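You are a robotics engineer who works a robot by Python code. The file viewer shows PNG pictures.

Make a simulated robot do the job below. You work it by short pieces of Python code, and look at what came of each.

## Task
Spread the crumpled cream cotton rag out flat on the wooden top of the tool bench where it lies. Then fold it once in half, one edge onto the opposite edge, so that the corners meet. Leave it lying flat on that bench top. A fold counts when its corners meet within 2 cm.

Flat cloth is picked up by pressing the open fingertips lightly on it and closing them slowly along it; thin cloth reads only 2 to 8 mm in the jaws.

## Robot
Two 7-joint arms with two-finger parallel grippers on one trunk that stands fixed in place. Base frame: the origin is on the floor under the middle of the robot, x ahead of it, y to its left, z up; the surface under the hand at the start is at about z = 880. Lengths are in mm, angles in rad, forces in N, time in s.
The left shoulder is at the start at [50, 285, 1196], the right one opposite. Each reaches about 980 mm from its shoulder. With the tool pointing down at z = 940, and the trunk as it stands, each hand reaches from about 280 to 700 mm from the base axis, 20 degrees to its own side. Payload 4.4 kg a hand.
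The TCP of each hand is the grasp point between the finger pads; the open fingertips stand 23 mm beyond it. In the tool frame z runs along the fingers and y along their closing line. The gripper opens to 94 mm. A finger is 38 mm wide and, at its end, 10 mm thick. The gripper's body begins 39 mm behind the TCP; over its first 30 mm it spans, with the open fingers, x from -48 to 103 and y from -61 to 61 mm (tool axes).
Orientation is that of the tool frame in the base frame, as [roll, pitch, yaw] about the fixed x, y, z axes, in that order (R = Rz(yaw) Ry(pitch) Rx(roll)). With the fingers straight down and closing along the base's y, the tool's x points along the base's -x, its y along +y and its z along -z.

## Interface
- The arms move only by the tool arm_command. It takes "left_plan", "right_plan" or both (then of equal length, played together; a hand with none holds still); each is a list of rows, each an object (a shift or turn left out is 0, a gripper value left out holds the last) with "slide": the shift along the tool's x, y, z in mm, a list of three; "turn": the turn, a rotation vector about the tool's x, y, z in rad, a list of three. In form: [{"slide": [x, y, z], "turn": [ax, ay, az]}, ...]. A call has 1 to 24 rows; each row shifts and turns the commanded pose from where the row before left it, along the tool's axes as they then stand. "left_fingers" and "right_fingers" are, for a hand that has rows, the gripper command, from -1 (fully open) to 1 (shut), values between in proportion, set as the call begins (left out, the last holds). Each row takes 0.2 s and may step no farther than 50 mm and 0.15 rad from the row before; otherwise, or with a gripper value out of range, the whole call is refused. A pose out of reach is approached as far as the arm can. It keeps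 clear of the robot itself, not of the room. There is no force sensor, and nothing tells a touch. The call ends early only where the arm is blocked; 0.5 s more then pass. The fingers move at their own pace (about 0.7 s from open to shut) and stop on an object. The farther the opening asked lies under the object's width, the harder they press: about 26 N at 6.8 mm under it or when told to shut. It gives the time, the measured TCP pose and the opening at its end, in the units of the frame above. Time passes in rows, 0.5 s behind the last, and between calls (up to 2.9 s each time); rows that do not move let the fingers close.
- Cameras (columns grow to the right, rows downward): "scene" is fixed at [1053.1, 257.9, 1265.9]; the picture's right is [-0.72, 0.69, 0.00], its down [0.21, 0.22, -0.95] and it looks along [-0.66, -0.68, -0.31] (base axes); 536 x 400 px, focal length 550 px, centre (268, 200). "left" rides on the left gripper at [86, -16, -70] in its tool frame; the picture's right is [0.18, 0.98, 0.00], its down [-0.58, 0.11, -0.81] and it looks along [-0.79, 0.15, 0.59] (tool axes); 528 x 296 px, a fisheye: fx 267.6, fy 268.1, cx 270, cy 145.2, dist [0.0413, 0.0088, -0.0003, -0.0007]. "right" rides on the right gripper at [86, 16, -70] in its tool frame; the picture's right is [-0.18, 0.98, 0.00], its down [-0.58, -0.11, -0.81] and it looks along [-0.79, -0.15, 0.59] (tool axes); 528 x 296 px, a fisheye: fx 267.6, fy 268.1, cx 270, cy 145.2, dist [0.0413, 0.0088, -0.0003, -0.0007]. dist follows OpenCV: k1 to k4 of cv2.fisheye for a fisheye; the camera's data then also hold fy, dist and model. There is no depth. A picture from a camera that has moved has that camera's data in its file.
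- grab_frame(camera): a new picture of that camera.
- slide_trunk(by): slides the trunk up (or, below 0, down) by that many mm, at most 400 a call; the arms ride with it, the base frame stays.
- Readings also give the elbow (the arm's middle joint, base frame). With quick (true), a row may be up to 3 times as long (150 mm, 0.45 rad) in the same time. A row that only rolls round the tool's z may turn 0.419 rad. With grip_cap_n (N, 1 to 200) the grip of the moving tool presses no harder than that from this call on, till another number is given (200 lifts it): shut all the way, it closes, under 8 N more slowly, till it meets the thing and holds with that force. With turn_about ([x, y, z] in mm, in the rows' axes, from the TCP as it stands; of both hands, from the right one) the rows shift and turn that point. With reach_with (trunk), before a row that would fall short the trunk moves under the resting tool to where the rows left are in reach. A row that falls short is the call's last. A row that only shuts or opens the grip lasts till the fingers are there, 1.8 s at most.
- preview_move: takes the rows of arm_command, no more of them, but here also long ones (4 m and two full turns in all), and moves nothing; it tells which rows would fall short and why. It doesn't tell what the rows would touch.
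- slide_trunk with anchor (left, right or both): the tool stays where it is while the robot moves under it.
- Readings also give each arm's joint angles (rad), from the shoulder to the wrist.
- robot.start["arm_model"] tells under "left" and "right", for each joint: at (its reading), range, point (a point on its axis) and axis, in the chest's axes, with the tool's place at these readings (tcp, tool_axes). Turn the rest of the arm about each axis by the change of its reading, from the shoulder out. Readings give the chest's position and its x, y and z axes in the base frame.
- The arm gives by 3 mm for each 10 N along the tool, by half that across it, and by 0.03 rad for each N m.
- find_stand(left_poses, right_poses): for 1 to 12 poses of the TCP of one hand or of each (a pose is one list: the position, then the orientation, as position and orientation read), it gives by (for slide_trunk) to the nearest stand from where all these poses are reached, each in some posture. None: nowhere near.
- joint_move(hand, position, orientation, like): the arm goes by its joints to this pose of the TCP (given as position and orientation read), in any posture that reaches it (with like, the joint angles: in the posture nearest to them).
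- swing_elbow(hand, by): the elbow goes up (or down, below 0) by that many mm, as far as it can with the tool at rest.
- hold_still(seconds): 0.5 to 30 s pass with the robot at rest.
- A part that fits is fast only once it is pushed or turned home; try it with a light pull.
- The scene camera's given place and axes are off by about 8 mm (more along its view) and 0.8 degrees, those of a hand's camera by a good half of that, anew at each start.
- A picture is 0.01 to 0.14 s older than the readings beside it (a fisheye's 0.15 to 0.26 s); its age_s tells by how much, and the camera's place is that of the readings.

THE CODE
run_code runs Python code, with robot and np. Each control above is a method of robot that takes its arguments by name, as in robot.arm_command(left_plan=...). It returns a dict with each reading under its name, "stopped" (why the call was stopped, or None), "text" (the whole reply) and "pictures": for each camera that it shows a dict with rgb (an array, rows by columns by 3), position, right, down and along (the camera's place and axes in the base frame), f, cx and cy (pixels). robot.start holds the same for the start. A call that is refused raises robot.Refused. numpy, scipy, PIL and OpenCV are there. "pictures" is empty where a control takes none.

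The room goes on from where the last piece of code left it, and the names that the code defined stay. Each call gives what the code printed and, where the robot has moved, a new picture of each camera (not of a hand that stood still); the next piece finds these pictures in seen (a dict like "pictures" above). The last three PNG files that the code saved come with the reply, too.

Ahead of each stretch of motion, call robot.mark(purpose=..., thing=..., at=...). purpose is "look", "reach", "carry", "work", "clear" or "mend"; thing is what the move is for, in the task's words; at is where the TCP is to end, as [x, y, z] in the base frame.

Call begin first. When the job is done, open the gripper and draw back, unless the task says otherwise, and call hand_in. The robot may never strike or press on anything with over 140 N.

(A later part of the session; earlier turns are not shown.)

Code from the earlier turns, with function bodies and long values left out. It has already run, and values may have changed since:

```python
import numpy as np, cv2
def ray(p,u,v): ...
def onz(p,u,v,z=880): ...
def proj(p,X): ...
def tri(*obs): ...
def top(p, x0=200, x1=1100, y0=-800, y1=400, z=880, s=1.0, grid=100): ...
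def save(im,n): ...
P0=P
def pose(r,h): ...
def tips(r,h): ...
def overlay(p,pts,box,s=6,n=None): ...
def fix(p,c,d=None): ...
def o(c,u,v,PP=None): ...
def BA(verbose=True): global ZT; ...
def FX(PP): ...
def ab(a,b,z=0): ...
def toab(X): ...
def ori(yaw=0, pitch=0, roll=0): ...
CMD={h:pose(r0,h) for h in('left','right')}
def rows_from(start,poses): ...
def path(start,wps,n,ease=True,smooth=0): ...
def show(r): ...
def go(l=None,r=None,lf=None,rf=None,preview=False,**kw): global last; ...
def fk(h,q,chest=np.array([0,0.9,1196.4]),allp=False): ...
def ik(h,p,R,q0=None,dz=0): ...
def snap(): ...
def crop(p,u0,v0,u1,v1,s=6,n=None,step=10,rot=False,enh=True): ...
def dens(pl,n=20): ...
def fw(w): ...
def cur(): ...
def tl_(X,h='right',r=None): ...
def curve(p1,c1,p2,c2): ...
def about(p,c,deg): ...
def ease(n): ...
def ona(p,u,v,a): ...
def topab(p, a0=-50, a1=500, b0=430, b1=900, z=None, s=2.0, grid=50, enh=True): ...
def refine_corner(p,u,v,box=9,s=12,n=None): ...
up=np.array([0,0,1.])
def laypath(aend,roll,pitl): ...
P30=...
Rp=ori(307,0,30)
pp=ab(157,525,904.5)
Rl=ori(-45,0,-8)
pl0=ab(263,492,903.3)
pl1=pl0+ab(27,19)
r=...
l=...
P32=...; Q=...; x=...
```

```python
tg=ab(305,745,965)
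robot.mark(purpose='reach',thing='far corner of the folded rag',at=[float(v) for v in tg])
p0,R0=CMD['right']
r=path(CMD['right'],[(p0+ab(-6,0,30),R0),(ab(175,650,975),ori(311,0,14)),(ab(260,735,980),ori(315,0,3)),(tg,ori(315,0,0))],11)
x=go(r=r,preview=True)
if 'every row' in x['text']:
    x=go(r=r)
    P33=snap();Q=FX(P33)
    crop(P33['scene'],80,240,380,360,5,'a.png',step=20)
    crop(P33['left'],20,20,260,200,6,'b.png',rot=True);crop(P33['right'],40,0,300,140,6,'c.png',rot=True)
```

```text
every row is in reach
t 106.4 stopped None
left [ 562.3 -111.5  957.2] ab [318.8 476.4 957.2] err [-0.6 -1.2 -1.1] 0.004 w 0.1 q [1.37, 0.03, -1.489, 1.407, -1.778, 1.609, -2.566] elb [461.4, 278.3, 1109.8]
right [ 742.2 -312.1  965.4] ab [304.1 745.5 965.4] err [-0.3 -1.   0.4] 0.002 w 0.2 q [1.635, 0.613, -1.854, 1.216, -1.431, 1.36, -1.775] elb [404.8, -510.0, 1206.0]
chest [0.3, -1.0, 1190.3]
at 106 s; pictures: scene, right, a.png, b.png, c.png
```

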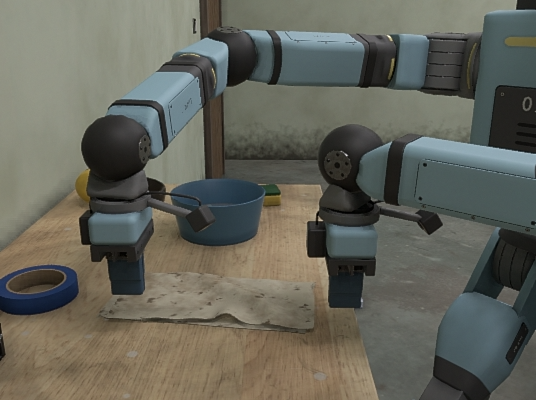

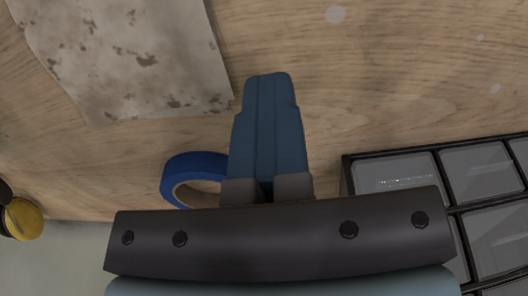

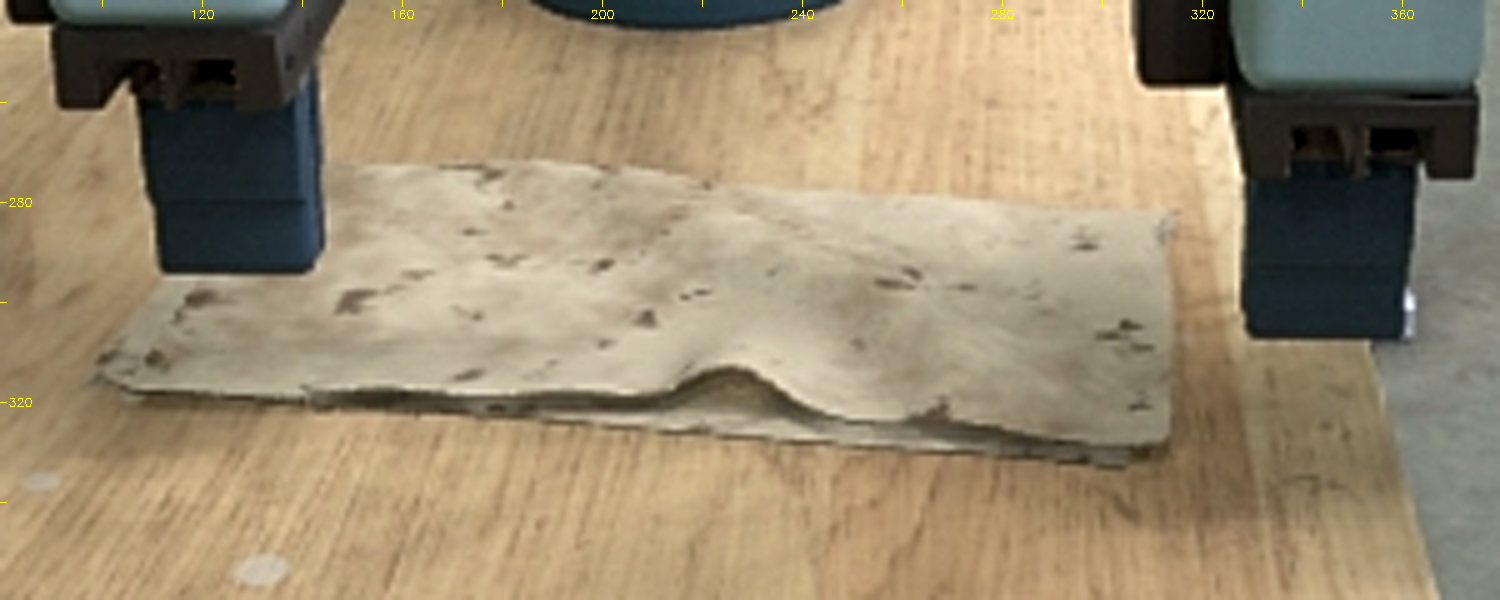

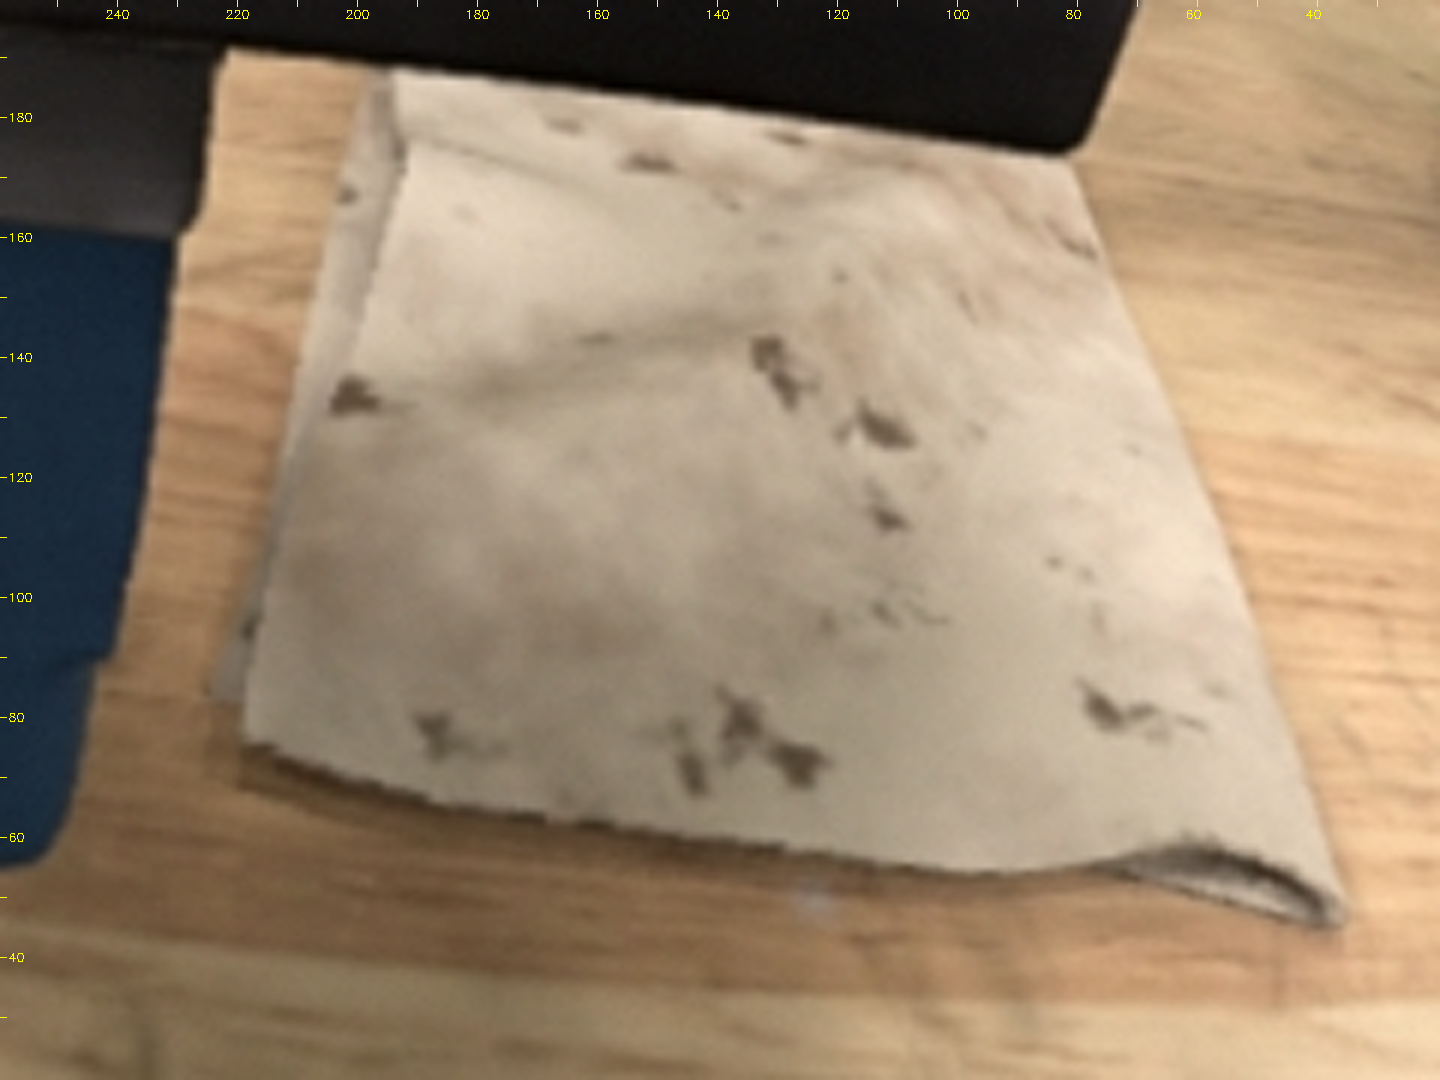

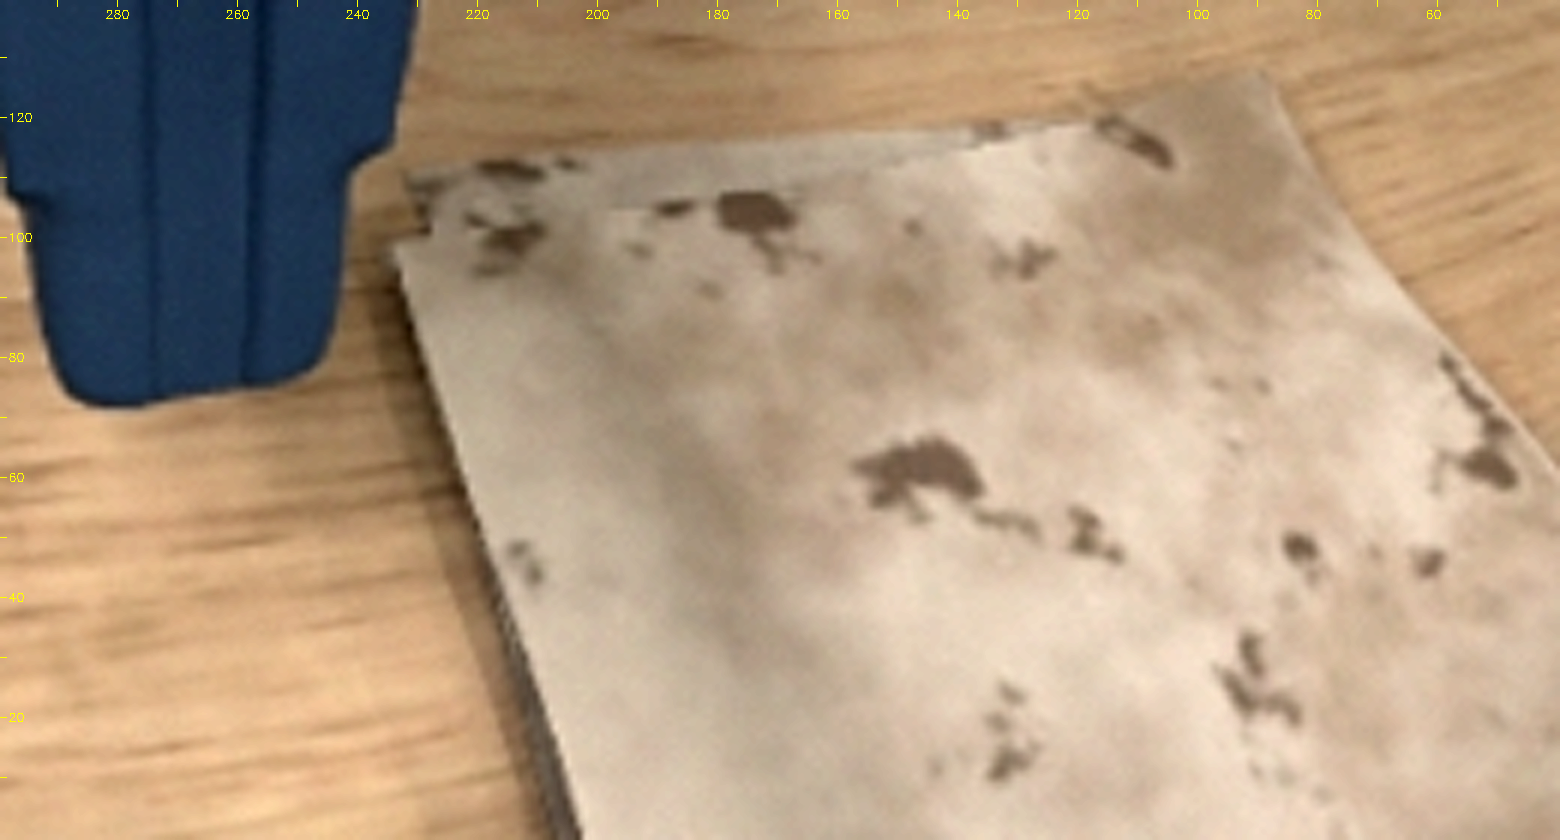

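```python
Q32=FX(P32)
def T(*ob):
    X,e=tri(*ob);return toab(X),e
print('A',T((Q['scene'],106.5,317.3),(Q['right'],234.3,99)),[toab(onz(Q['right'],234.3,99,z)) for z in(882,885)])
print('B',T((Q['scene'],96.5,316),(Q['right'],232,111)),toab(onz(Q['right'],232,111,881)))
print('D',T((Q['scene'],313.5,328),(Q['left'],219,76)))
print('C',T((Q['scene'],305,332.7),(Q['left'],225,84.5)),toab(onz(Q['left'],225,84.5,881)))
print('ripple',T((Q['scene'],226,312.5),(Q['left'],192,175)))
print('far fold',T((Q['scene'],133,269),(Q['right'],89,128)))
print('hump near',T((Q['scene'],312,282),(Q['left'],58,60)))
print('hem');curve(Q['scene'],[(120,317.5),(135,317.5),(150,317),(165,317.3)],Q['right'],[(234.3,99),(226,72),(218,43),(211,20),(203,0)])
print('hem');curve(Q['scene'],[(240,319),(250,322.5),(265,323.5),(280,325),(295,327.5)],Q['left'],[(219,76),(217,95),(213,113),(205,133),(197,152),(192,175)])
save(np.hstack([topab(Q['scene'],100,350,470,830,s=2.5,grid=25),topab(Q['right'],100,350,470,830,s=2.5,grid=25),topab(Q['left'],100,350,470,830,s=2.5,grid=25)]),'a.png')
```

```text
A (array([264.9, 791. , 882.9]), [0.5, 0.5]) [array([264.4, 792.5, 882. ]), array([265.5, 789.8, 885. ])]
B (array([258.1, 806.6, 880.4]), [0.0, 0.0]) [258.4 806.  881. ]
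D (array([294.8, 510.9, 885.8]), [0.1, 0.1])
C (array([298.7, 521.9, 881. ]), [0.1, 0.1]) [298.7 521.8 881. ]
ripple (array([273.3, 626.4, 895. ]), [0.5, 0.5])
far fold (array([115. , 791.4, 884.5]), [0.7, 0.7])
hump near (array([182.1, 504.4, 893. ]), [2.6, 2.6])
hem
(120, 317.5) ab [266.1 772.1 883.2] [0.3, 0.3] [228.5  80.1]
(135, 317.5) ab [268.1 751.2 884.5] [0.5, 0.5] [222.   57.5]
(150, 317) ab [269.9 729.7 886. ] [0.2, 0.2] [213.8  29.2]
(165, 317.3) ab [269.8 709.6 885.8] [0.0, 0.0] [203.   0.]
hem
(240, 319) ab [276.7 607.7 887.8] [0.0, 0.0] [195.5 158.9]
(250, 322.5) ab [279.7 594.4 884.7] [0.3, 0.3] [198.6 148.2]
(265, 323.5) ab [284.9 574.1 885.8] [0.3, 0.3] [204.2 134.9]
(280, 325) ab [289.7 554.4 886.8] [0.0, 0.0] [209.8 121. ]
(295, 327.5) ab [293.3 534.9 885.6] [0.2, 0.2] [215.4 102.2]
at 106 s; pictures: a.png
```

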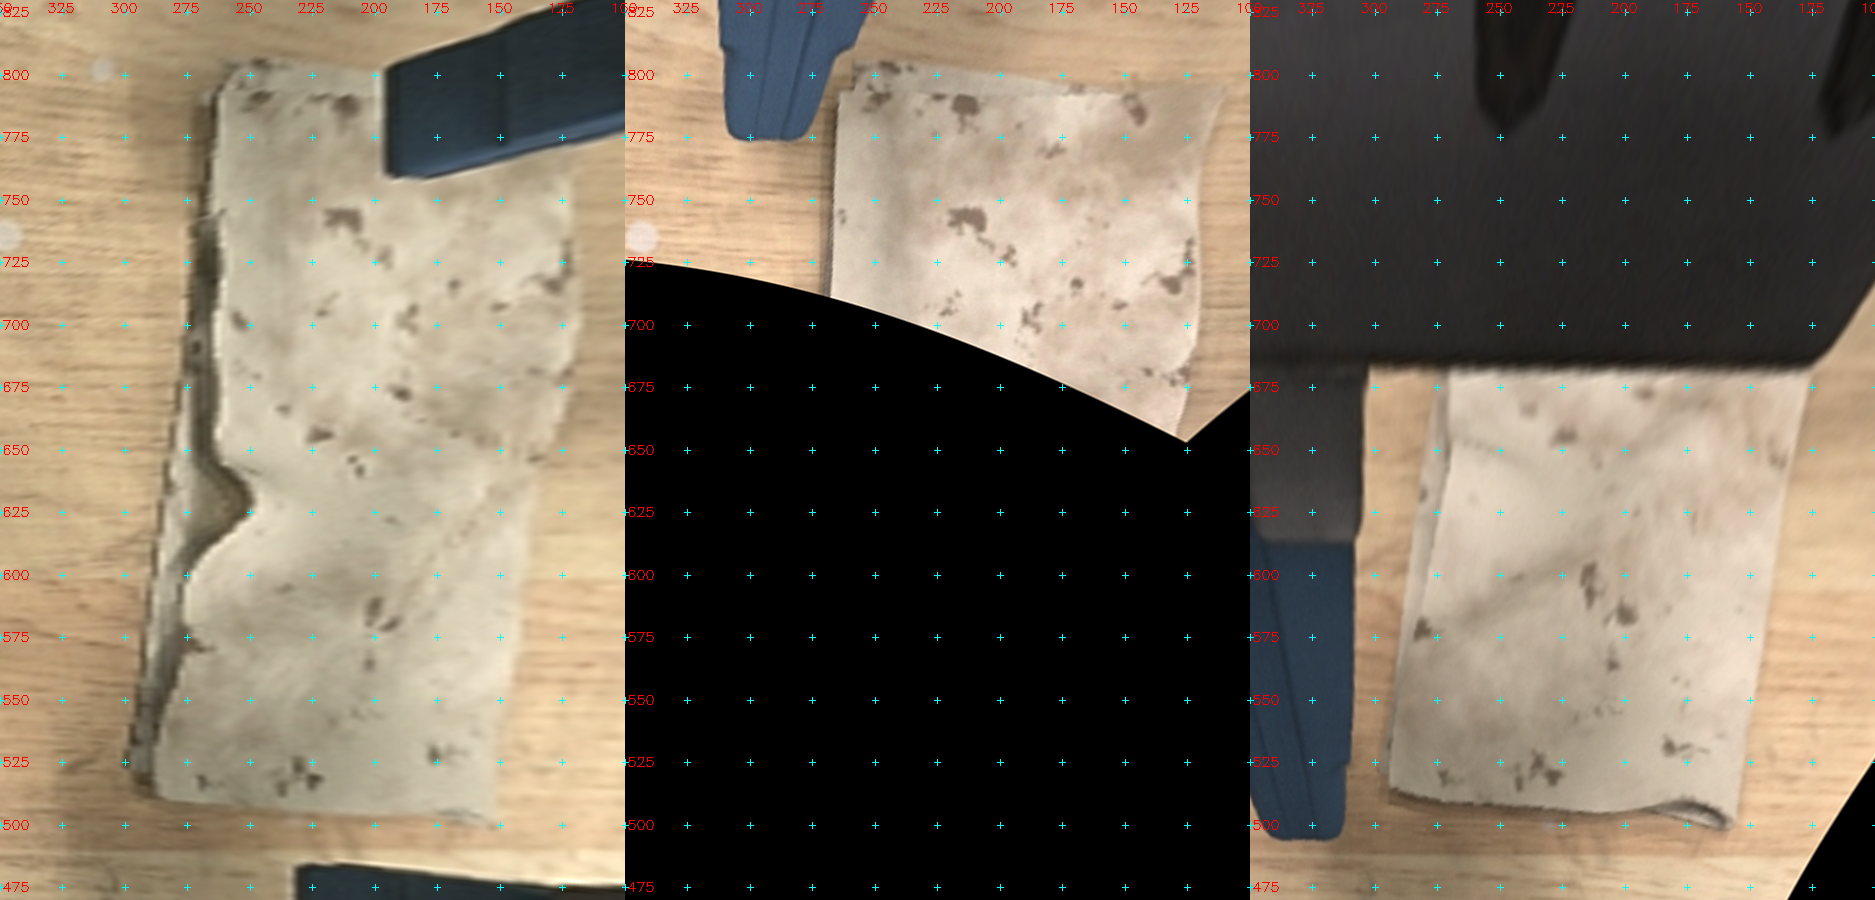

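```python
Rl=ori(-50,0);Rr2=ori(312,0)
pin=ab(279,535,904.5);pr0=ab(264,790,903.5);pr1=pr0+ab(-5,15)
robot.mark(purpose='work',thing='far corner of the folded rag',at=[float(v) for v in pr1])
l=path(CMD['left'],[(pin+up*18,Rl)],4)+path((pin+up*18,Rl),[(pin,Rl)],2,ease=False)+[(pin,Rl)]*9+path((pin,Rl),[(pin+up*25,Rl),(ab(318,480,965),ori(-45,0))],5)
r=path(CMD['right'],[(pr0+up*18,Rr2)],4)+path((pr0+up*18,Rr2),[(pr0,Rr2)],2,ease=False)+[(pr0,Rr2)]+path((pr0,Rr2),[(pr1,Rr2)],5)+[(pr1,Rr2)]+path((pr1,Rr2),[(pr1+up*25,Rr2),(ab(305,745,972),ori(315,0))],8)
x=go(l,r,preview=True)
if 'every row' in x['text']:
    x=go(l,r)
    P34=snap();Q=FX(P34)
    crop(P34['scene'],80,240,380,360,5,'a.png',step=20)
    crop(P34['left'],20,20,260,200,6,'b.png',rot=True);crop(P34['right'],40,0,300,140,6,'c.png',rot=True)
```

```text
Traceback (most recent call last):
  File "code61", line 7, in <module>
    x=go(l,r,preview=True)
  File "code7", line 36, in go
    x=robot.preview_move(**a);print(x['text']);return x
Refused: give rows for one hand, or as many for the one as for the other
at 106 s; pictures: none, as the robot has not moved
```

```python
l=path(CMD['left'],[(pin+up*18,Rl)],4)+path((pin+up*18,Rl),[(pin,Rl)],2,ease=False)+[(pin,Rl)]*10+path((pin,Rl),[(pin+up*25,Rl),(ab(318,480,965),ori(-45,0))],5)
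print(len(l),len(r))
x=go(l,r,preview=True)
if 'every row' in x['text']:
    x=go(l,r)
    P34=snap();Q=FX(P34)
    crop(P34['scene'],80,240,380,360,5,'a.png',step=20)
    crop(P34['left'],20,20,260,200,6,'b.png',rot=True);crop(P34['right'],40,0,300,140,6,'c.png',rot=True)
```

```text
21 21
every row is in reach
t 111.3 stopped None
left [ 565.5 -113.5  966.3] ab [319.6 480.1 966.3] err [1.2 1.1 1.3] 0.008 w 0.1 q [1.403, 0.019, -1.494, 1.398, -1.751, 1.62, -2.564] elb [467.8, 272.1, 1114.3]
right [ 743.5 -311.4  971.4] ab [305.5 745.9 971.4] err [ 1.  -0.3 -0.6] 0.002 w 0.2 q [1.67, 0.607, -1.88, 1.216, -1.401, 1.363, -1.78] elb [405.6, -508.0, 1213.9]
chest [-0.2, -0.1, 1183.8]
at 111 s; pictures: scene, right, left, a.png, b.png, c.png
```

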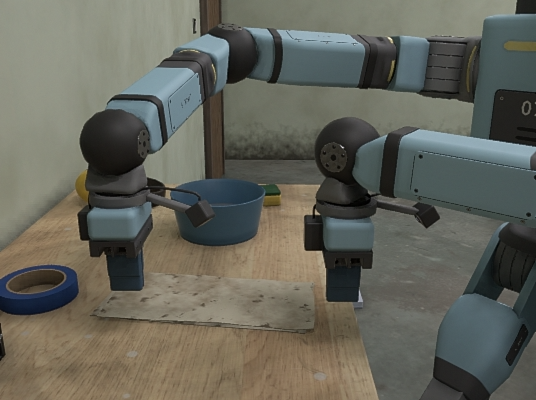

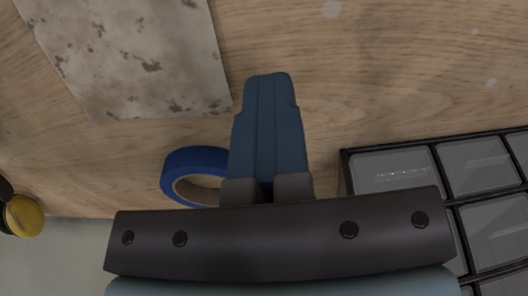

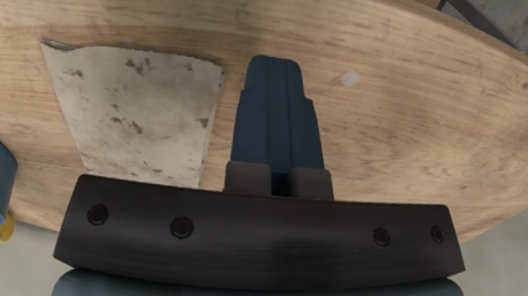

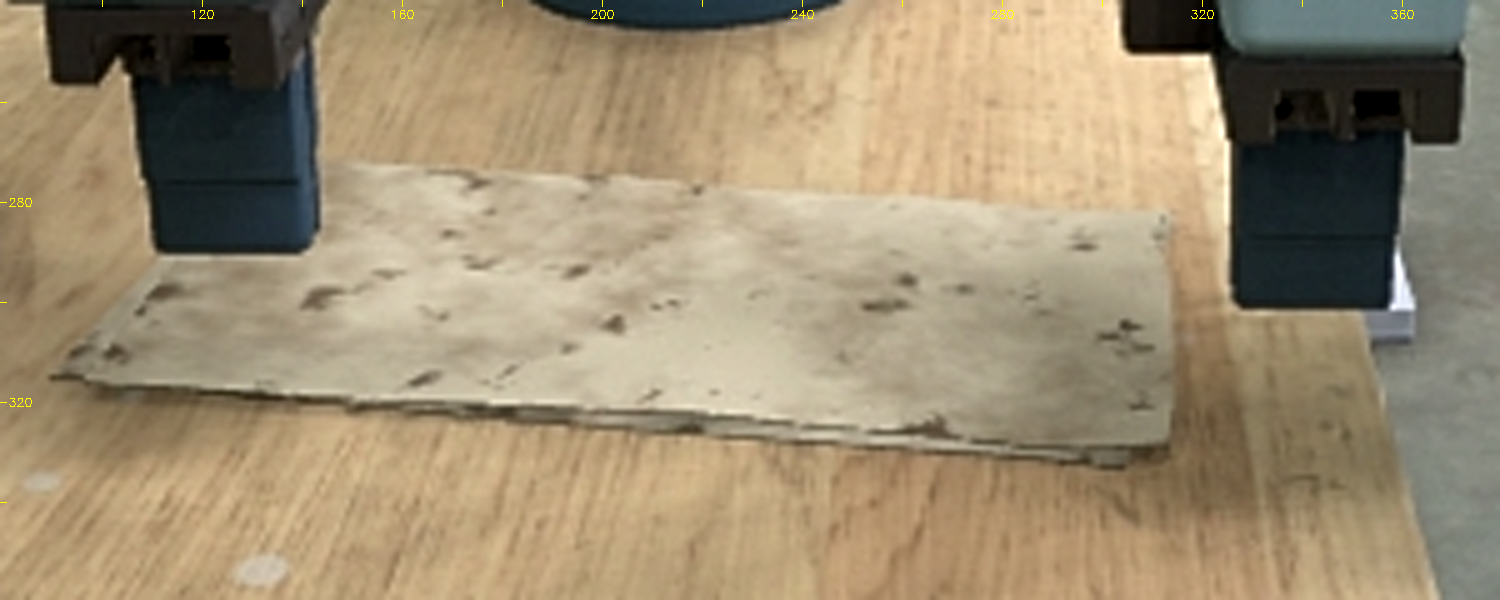

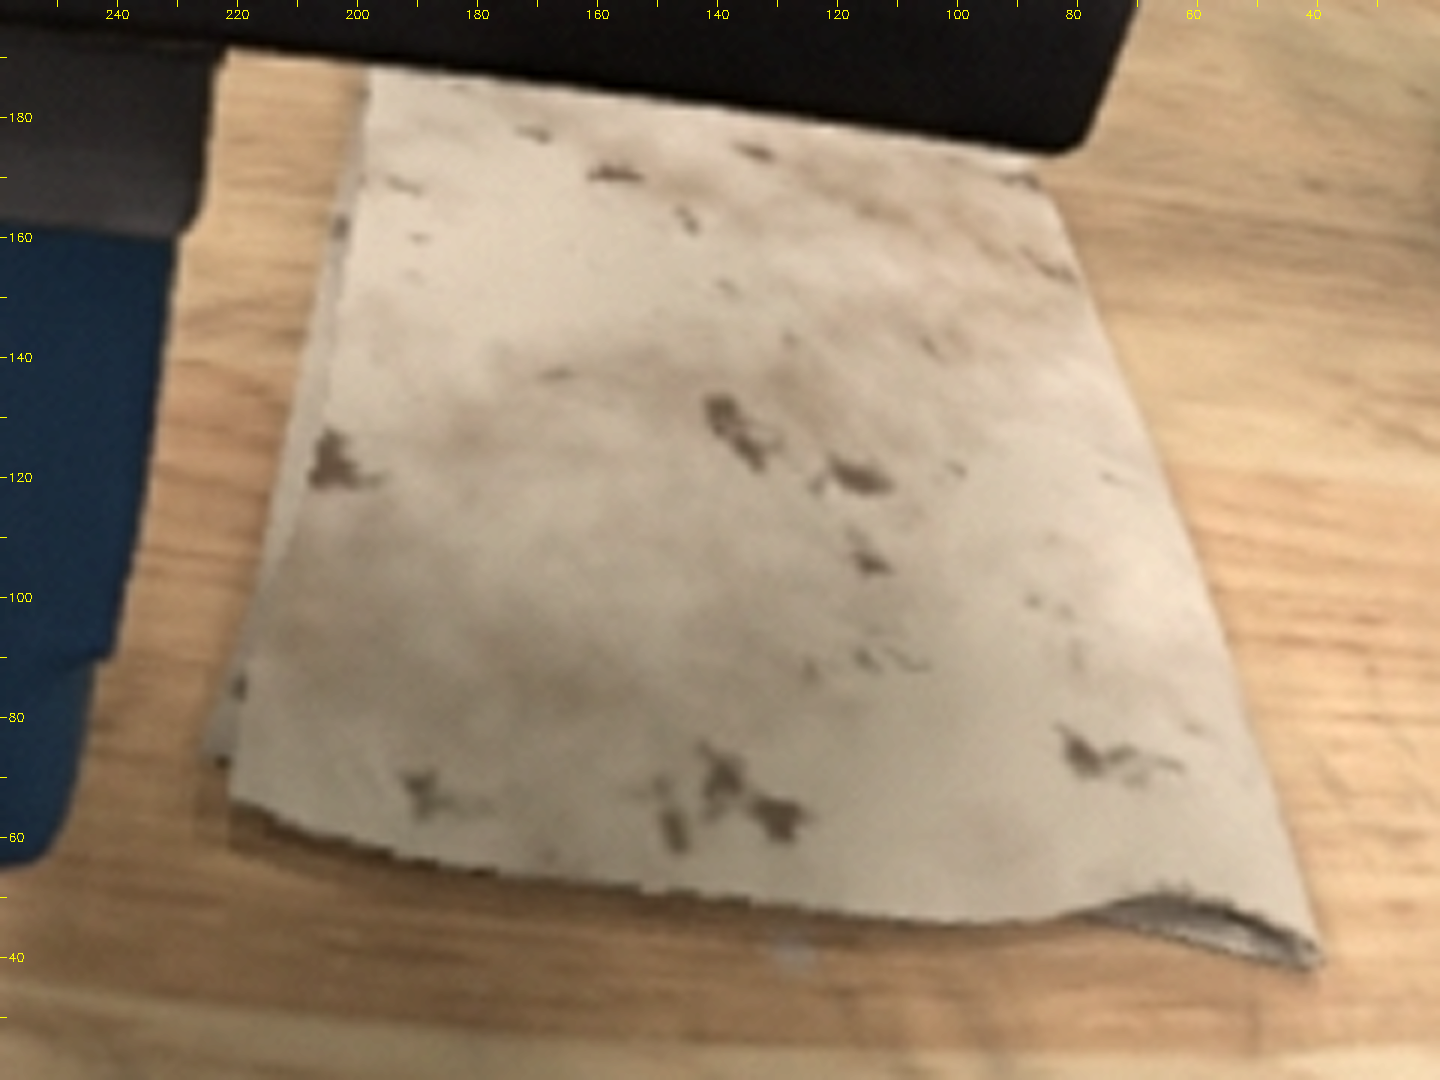

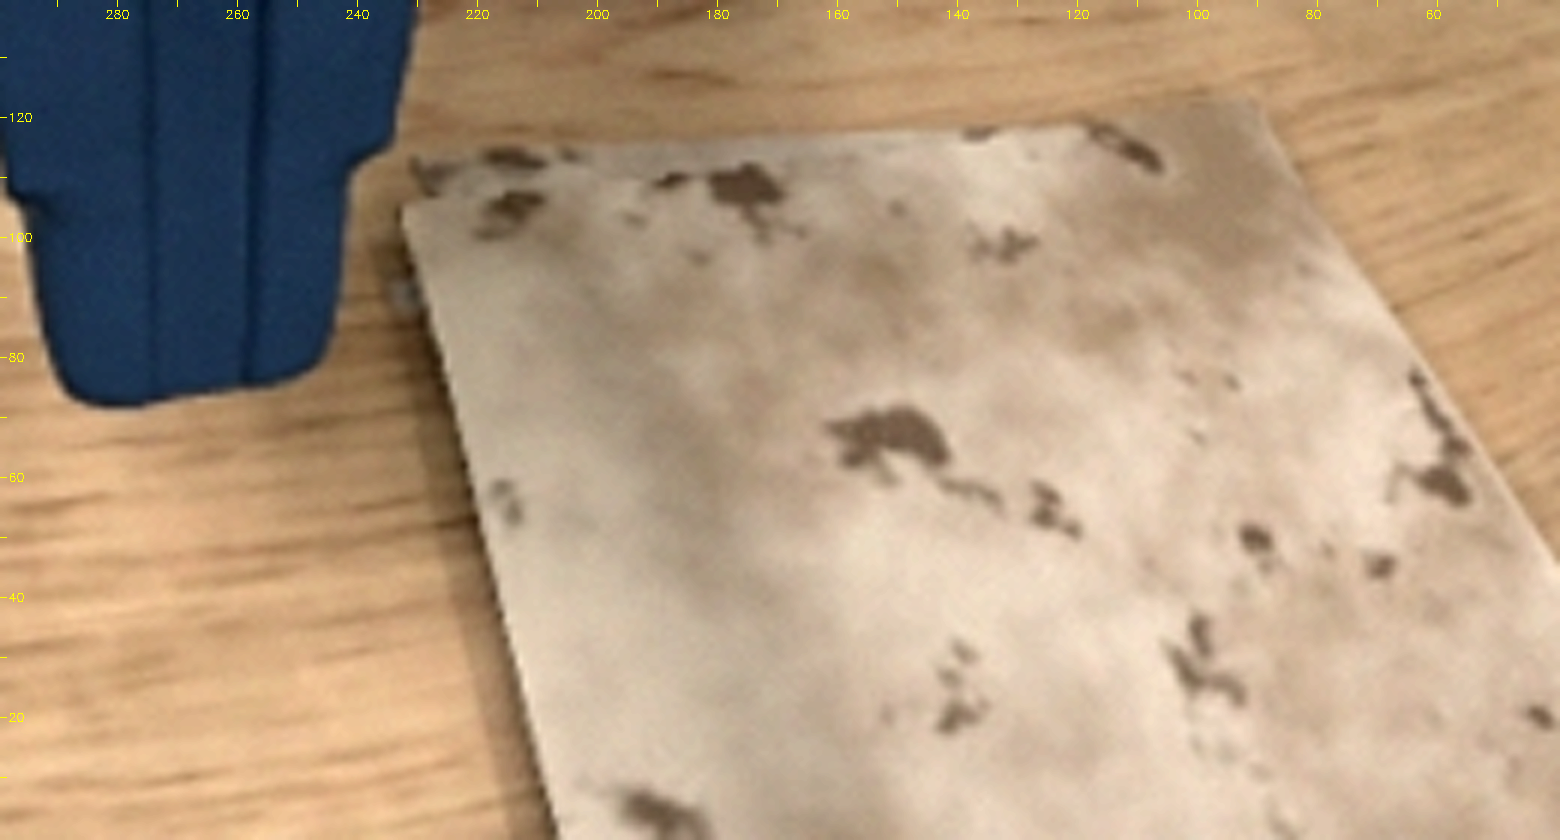

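```python
A_,_=tri((Q['scene'],98.5,315.8),(Q['right'],232.7,105));B_,_=tri((Q['scene'],89.7,315),(Q['right'],231,113.5))
D_,_=tri((Q['scene'],313.5,328),(Q['left'],221.5,66.5));C_,_=tri((Q['scene'],305,332.7),(Q['left'],226.5,74.5))
print([toab(X) for X in(A_,B_,C_,D_)],'far',np.linalg.norm(A_-B_),'near',np.linalg.norm(C_-D_))
if max(np.linalg.norm(A_-B_),np.linalg.norm(C_-D_))<16:
    tl1,tr1=ab(330,400,1090),ab(200,680,1110)
    robot.mark(purpose='clear',thing='folded rag',at=[float(v) for v in tr1])
    l=path(CMD['left'],[(tl1,ori(-35,0))],7);r=path(CMD['right'],[(tr1,ori(325,0))],7)
    x=go(l,r,preview=True)
    if 'every row' in x['text']:
        x=go(l,r,lf=-1,rf=-1)
        robot.hold_still(seconds=2)
        P35=snap();Q=FX(P35)
        crop(P35['scene'],70,250,340,350,5,'a.png',step=20)
        save(np.hstack([P0['scene']['rgb'],P35['scene']['rgb'],cv2.addWeighted(P0['scene']['rgb'],.5,P35['scene']['rgb'],.5,0)]),'b.png')
        save(topab(Q['left']),'c.png')
```

```text
[array([262.3, 802.5, 883.4]), array([256.5, 816.1, 880.4]), array([298.3, 521.8, 880.7]), array([295. , 510.9, 886. ])] far 15.159828658303574 near 12.565005330929832
every row is in reach
t 113.2 stopped None
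left [ 516.2  -49.2 1090. ] ab [ 330.2  399.8 1090. ] err [0.  0.3 0. ] 0.004 w 93.7 q [1.567, 0.185, -1.414, 1.679, -1.557, 1.726, -2.262] elb [465.0, 345.6, 1190.4]
right [ 622.  -340.8 1109.6] ab [ 198.8  680.8 1109.6] err [-0.3 -1.4 -0.4] 0.004 w 93.9 q [1.915, 0.888, -1.847, 1.67, -1.361, 1.541, -1.78] elb [316.9, -601.3, 1277.5]
chest [0.0, 0.9, 1189.3]
at 115 s; pictures: scene, right, left, a.png, b.png, c.png
```

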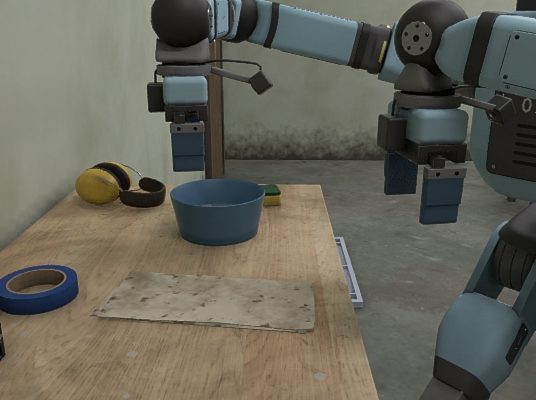

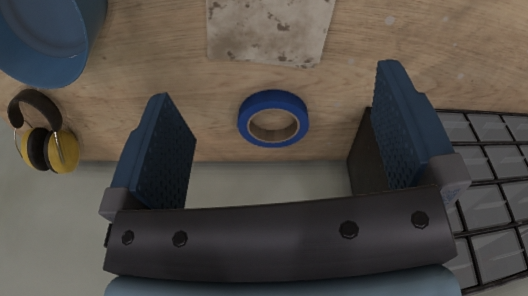

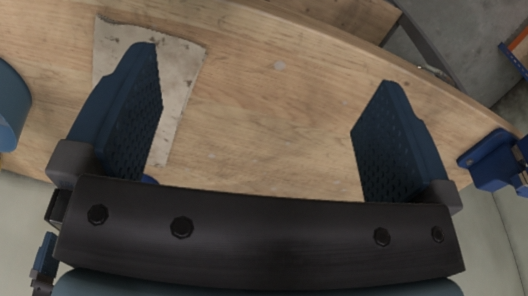

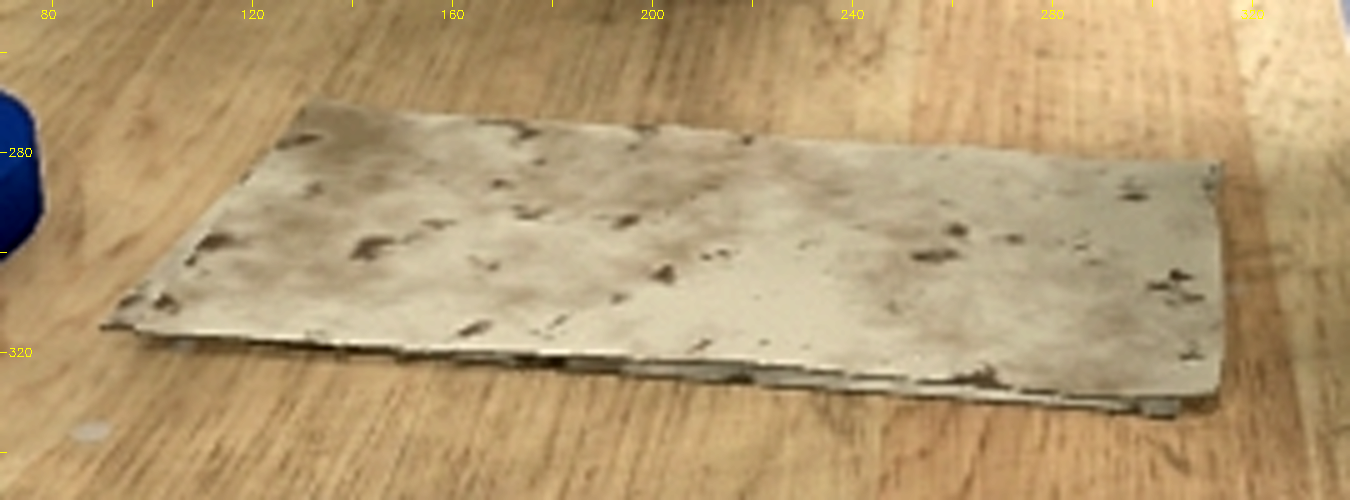

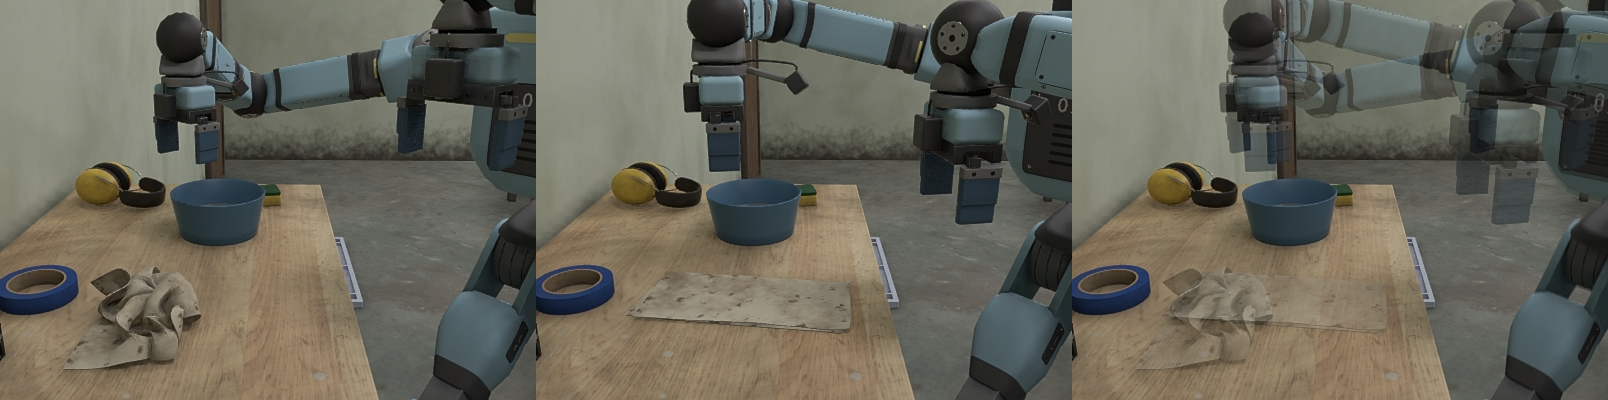

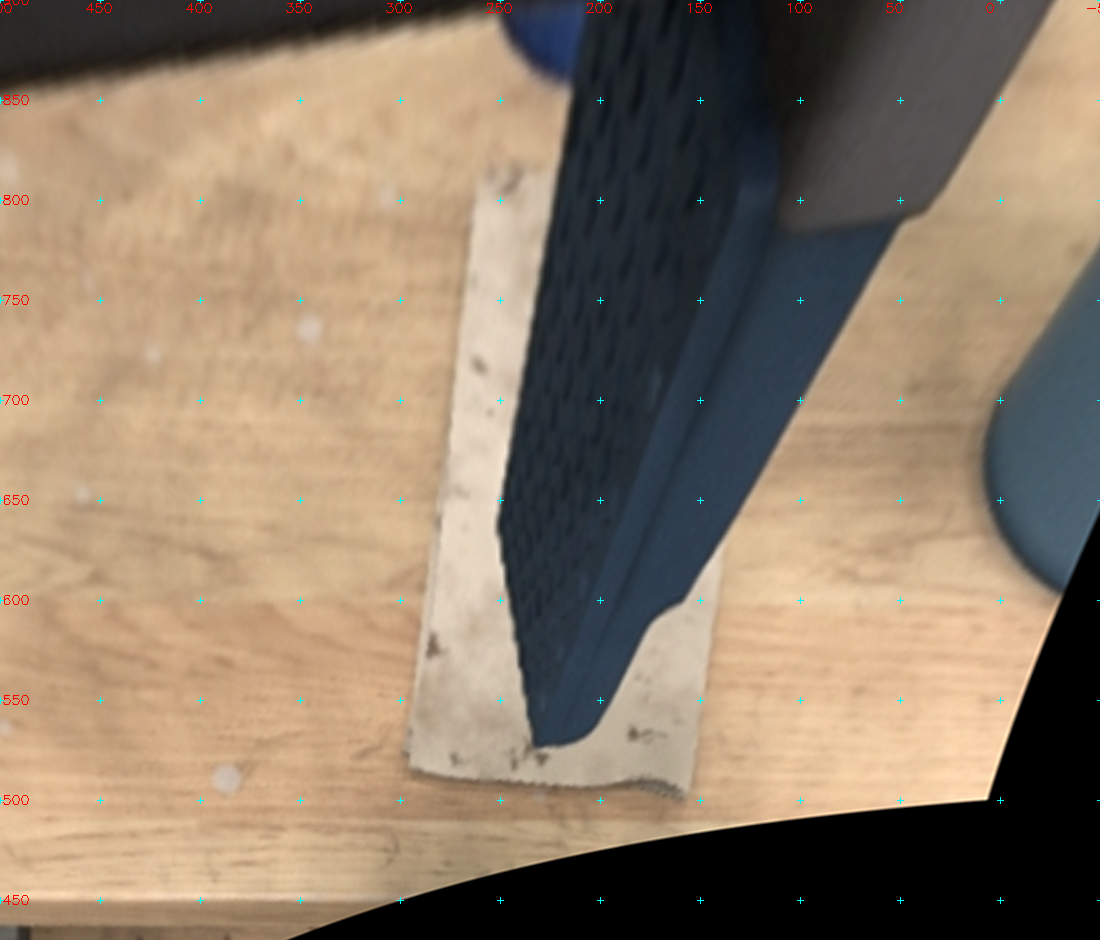

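Request:
hand_in()

```text
Handed in.
```

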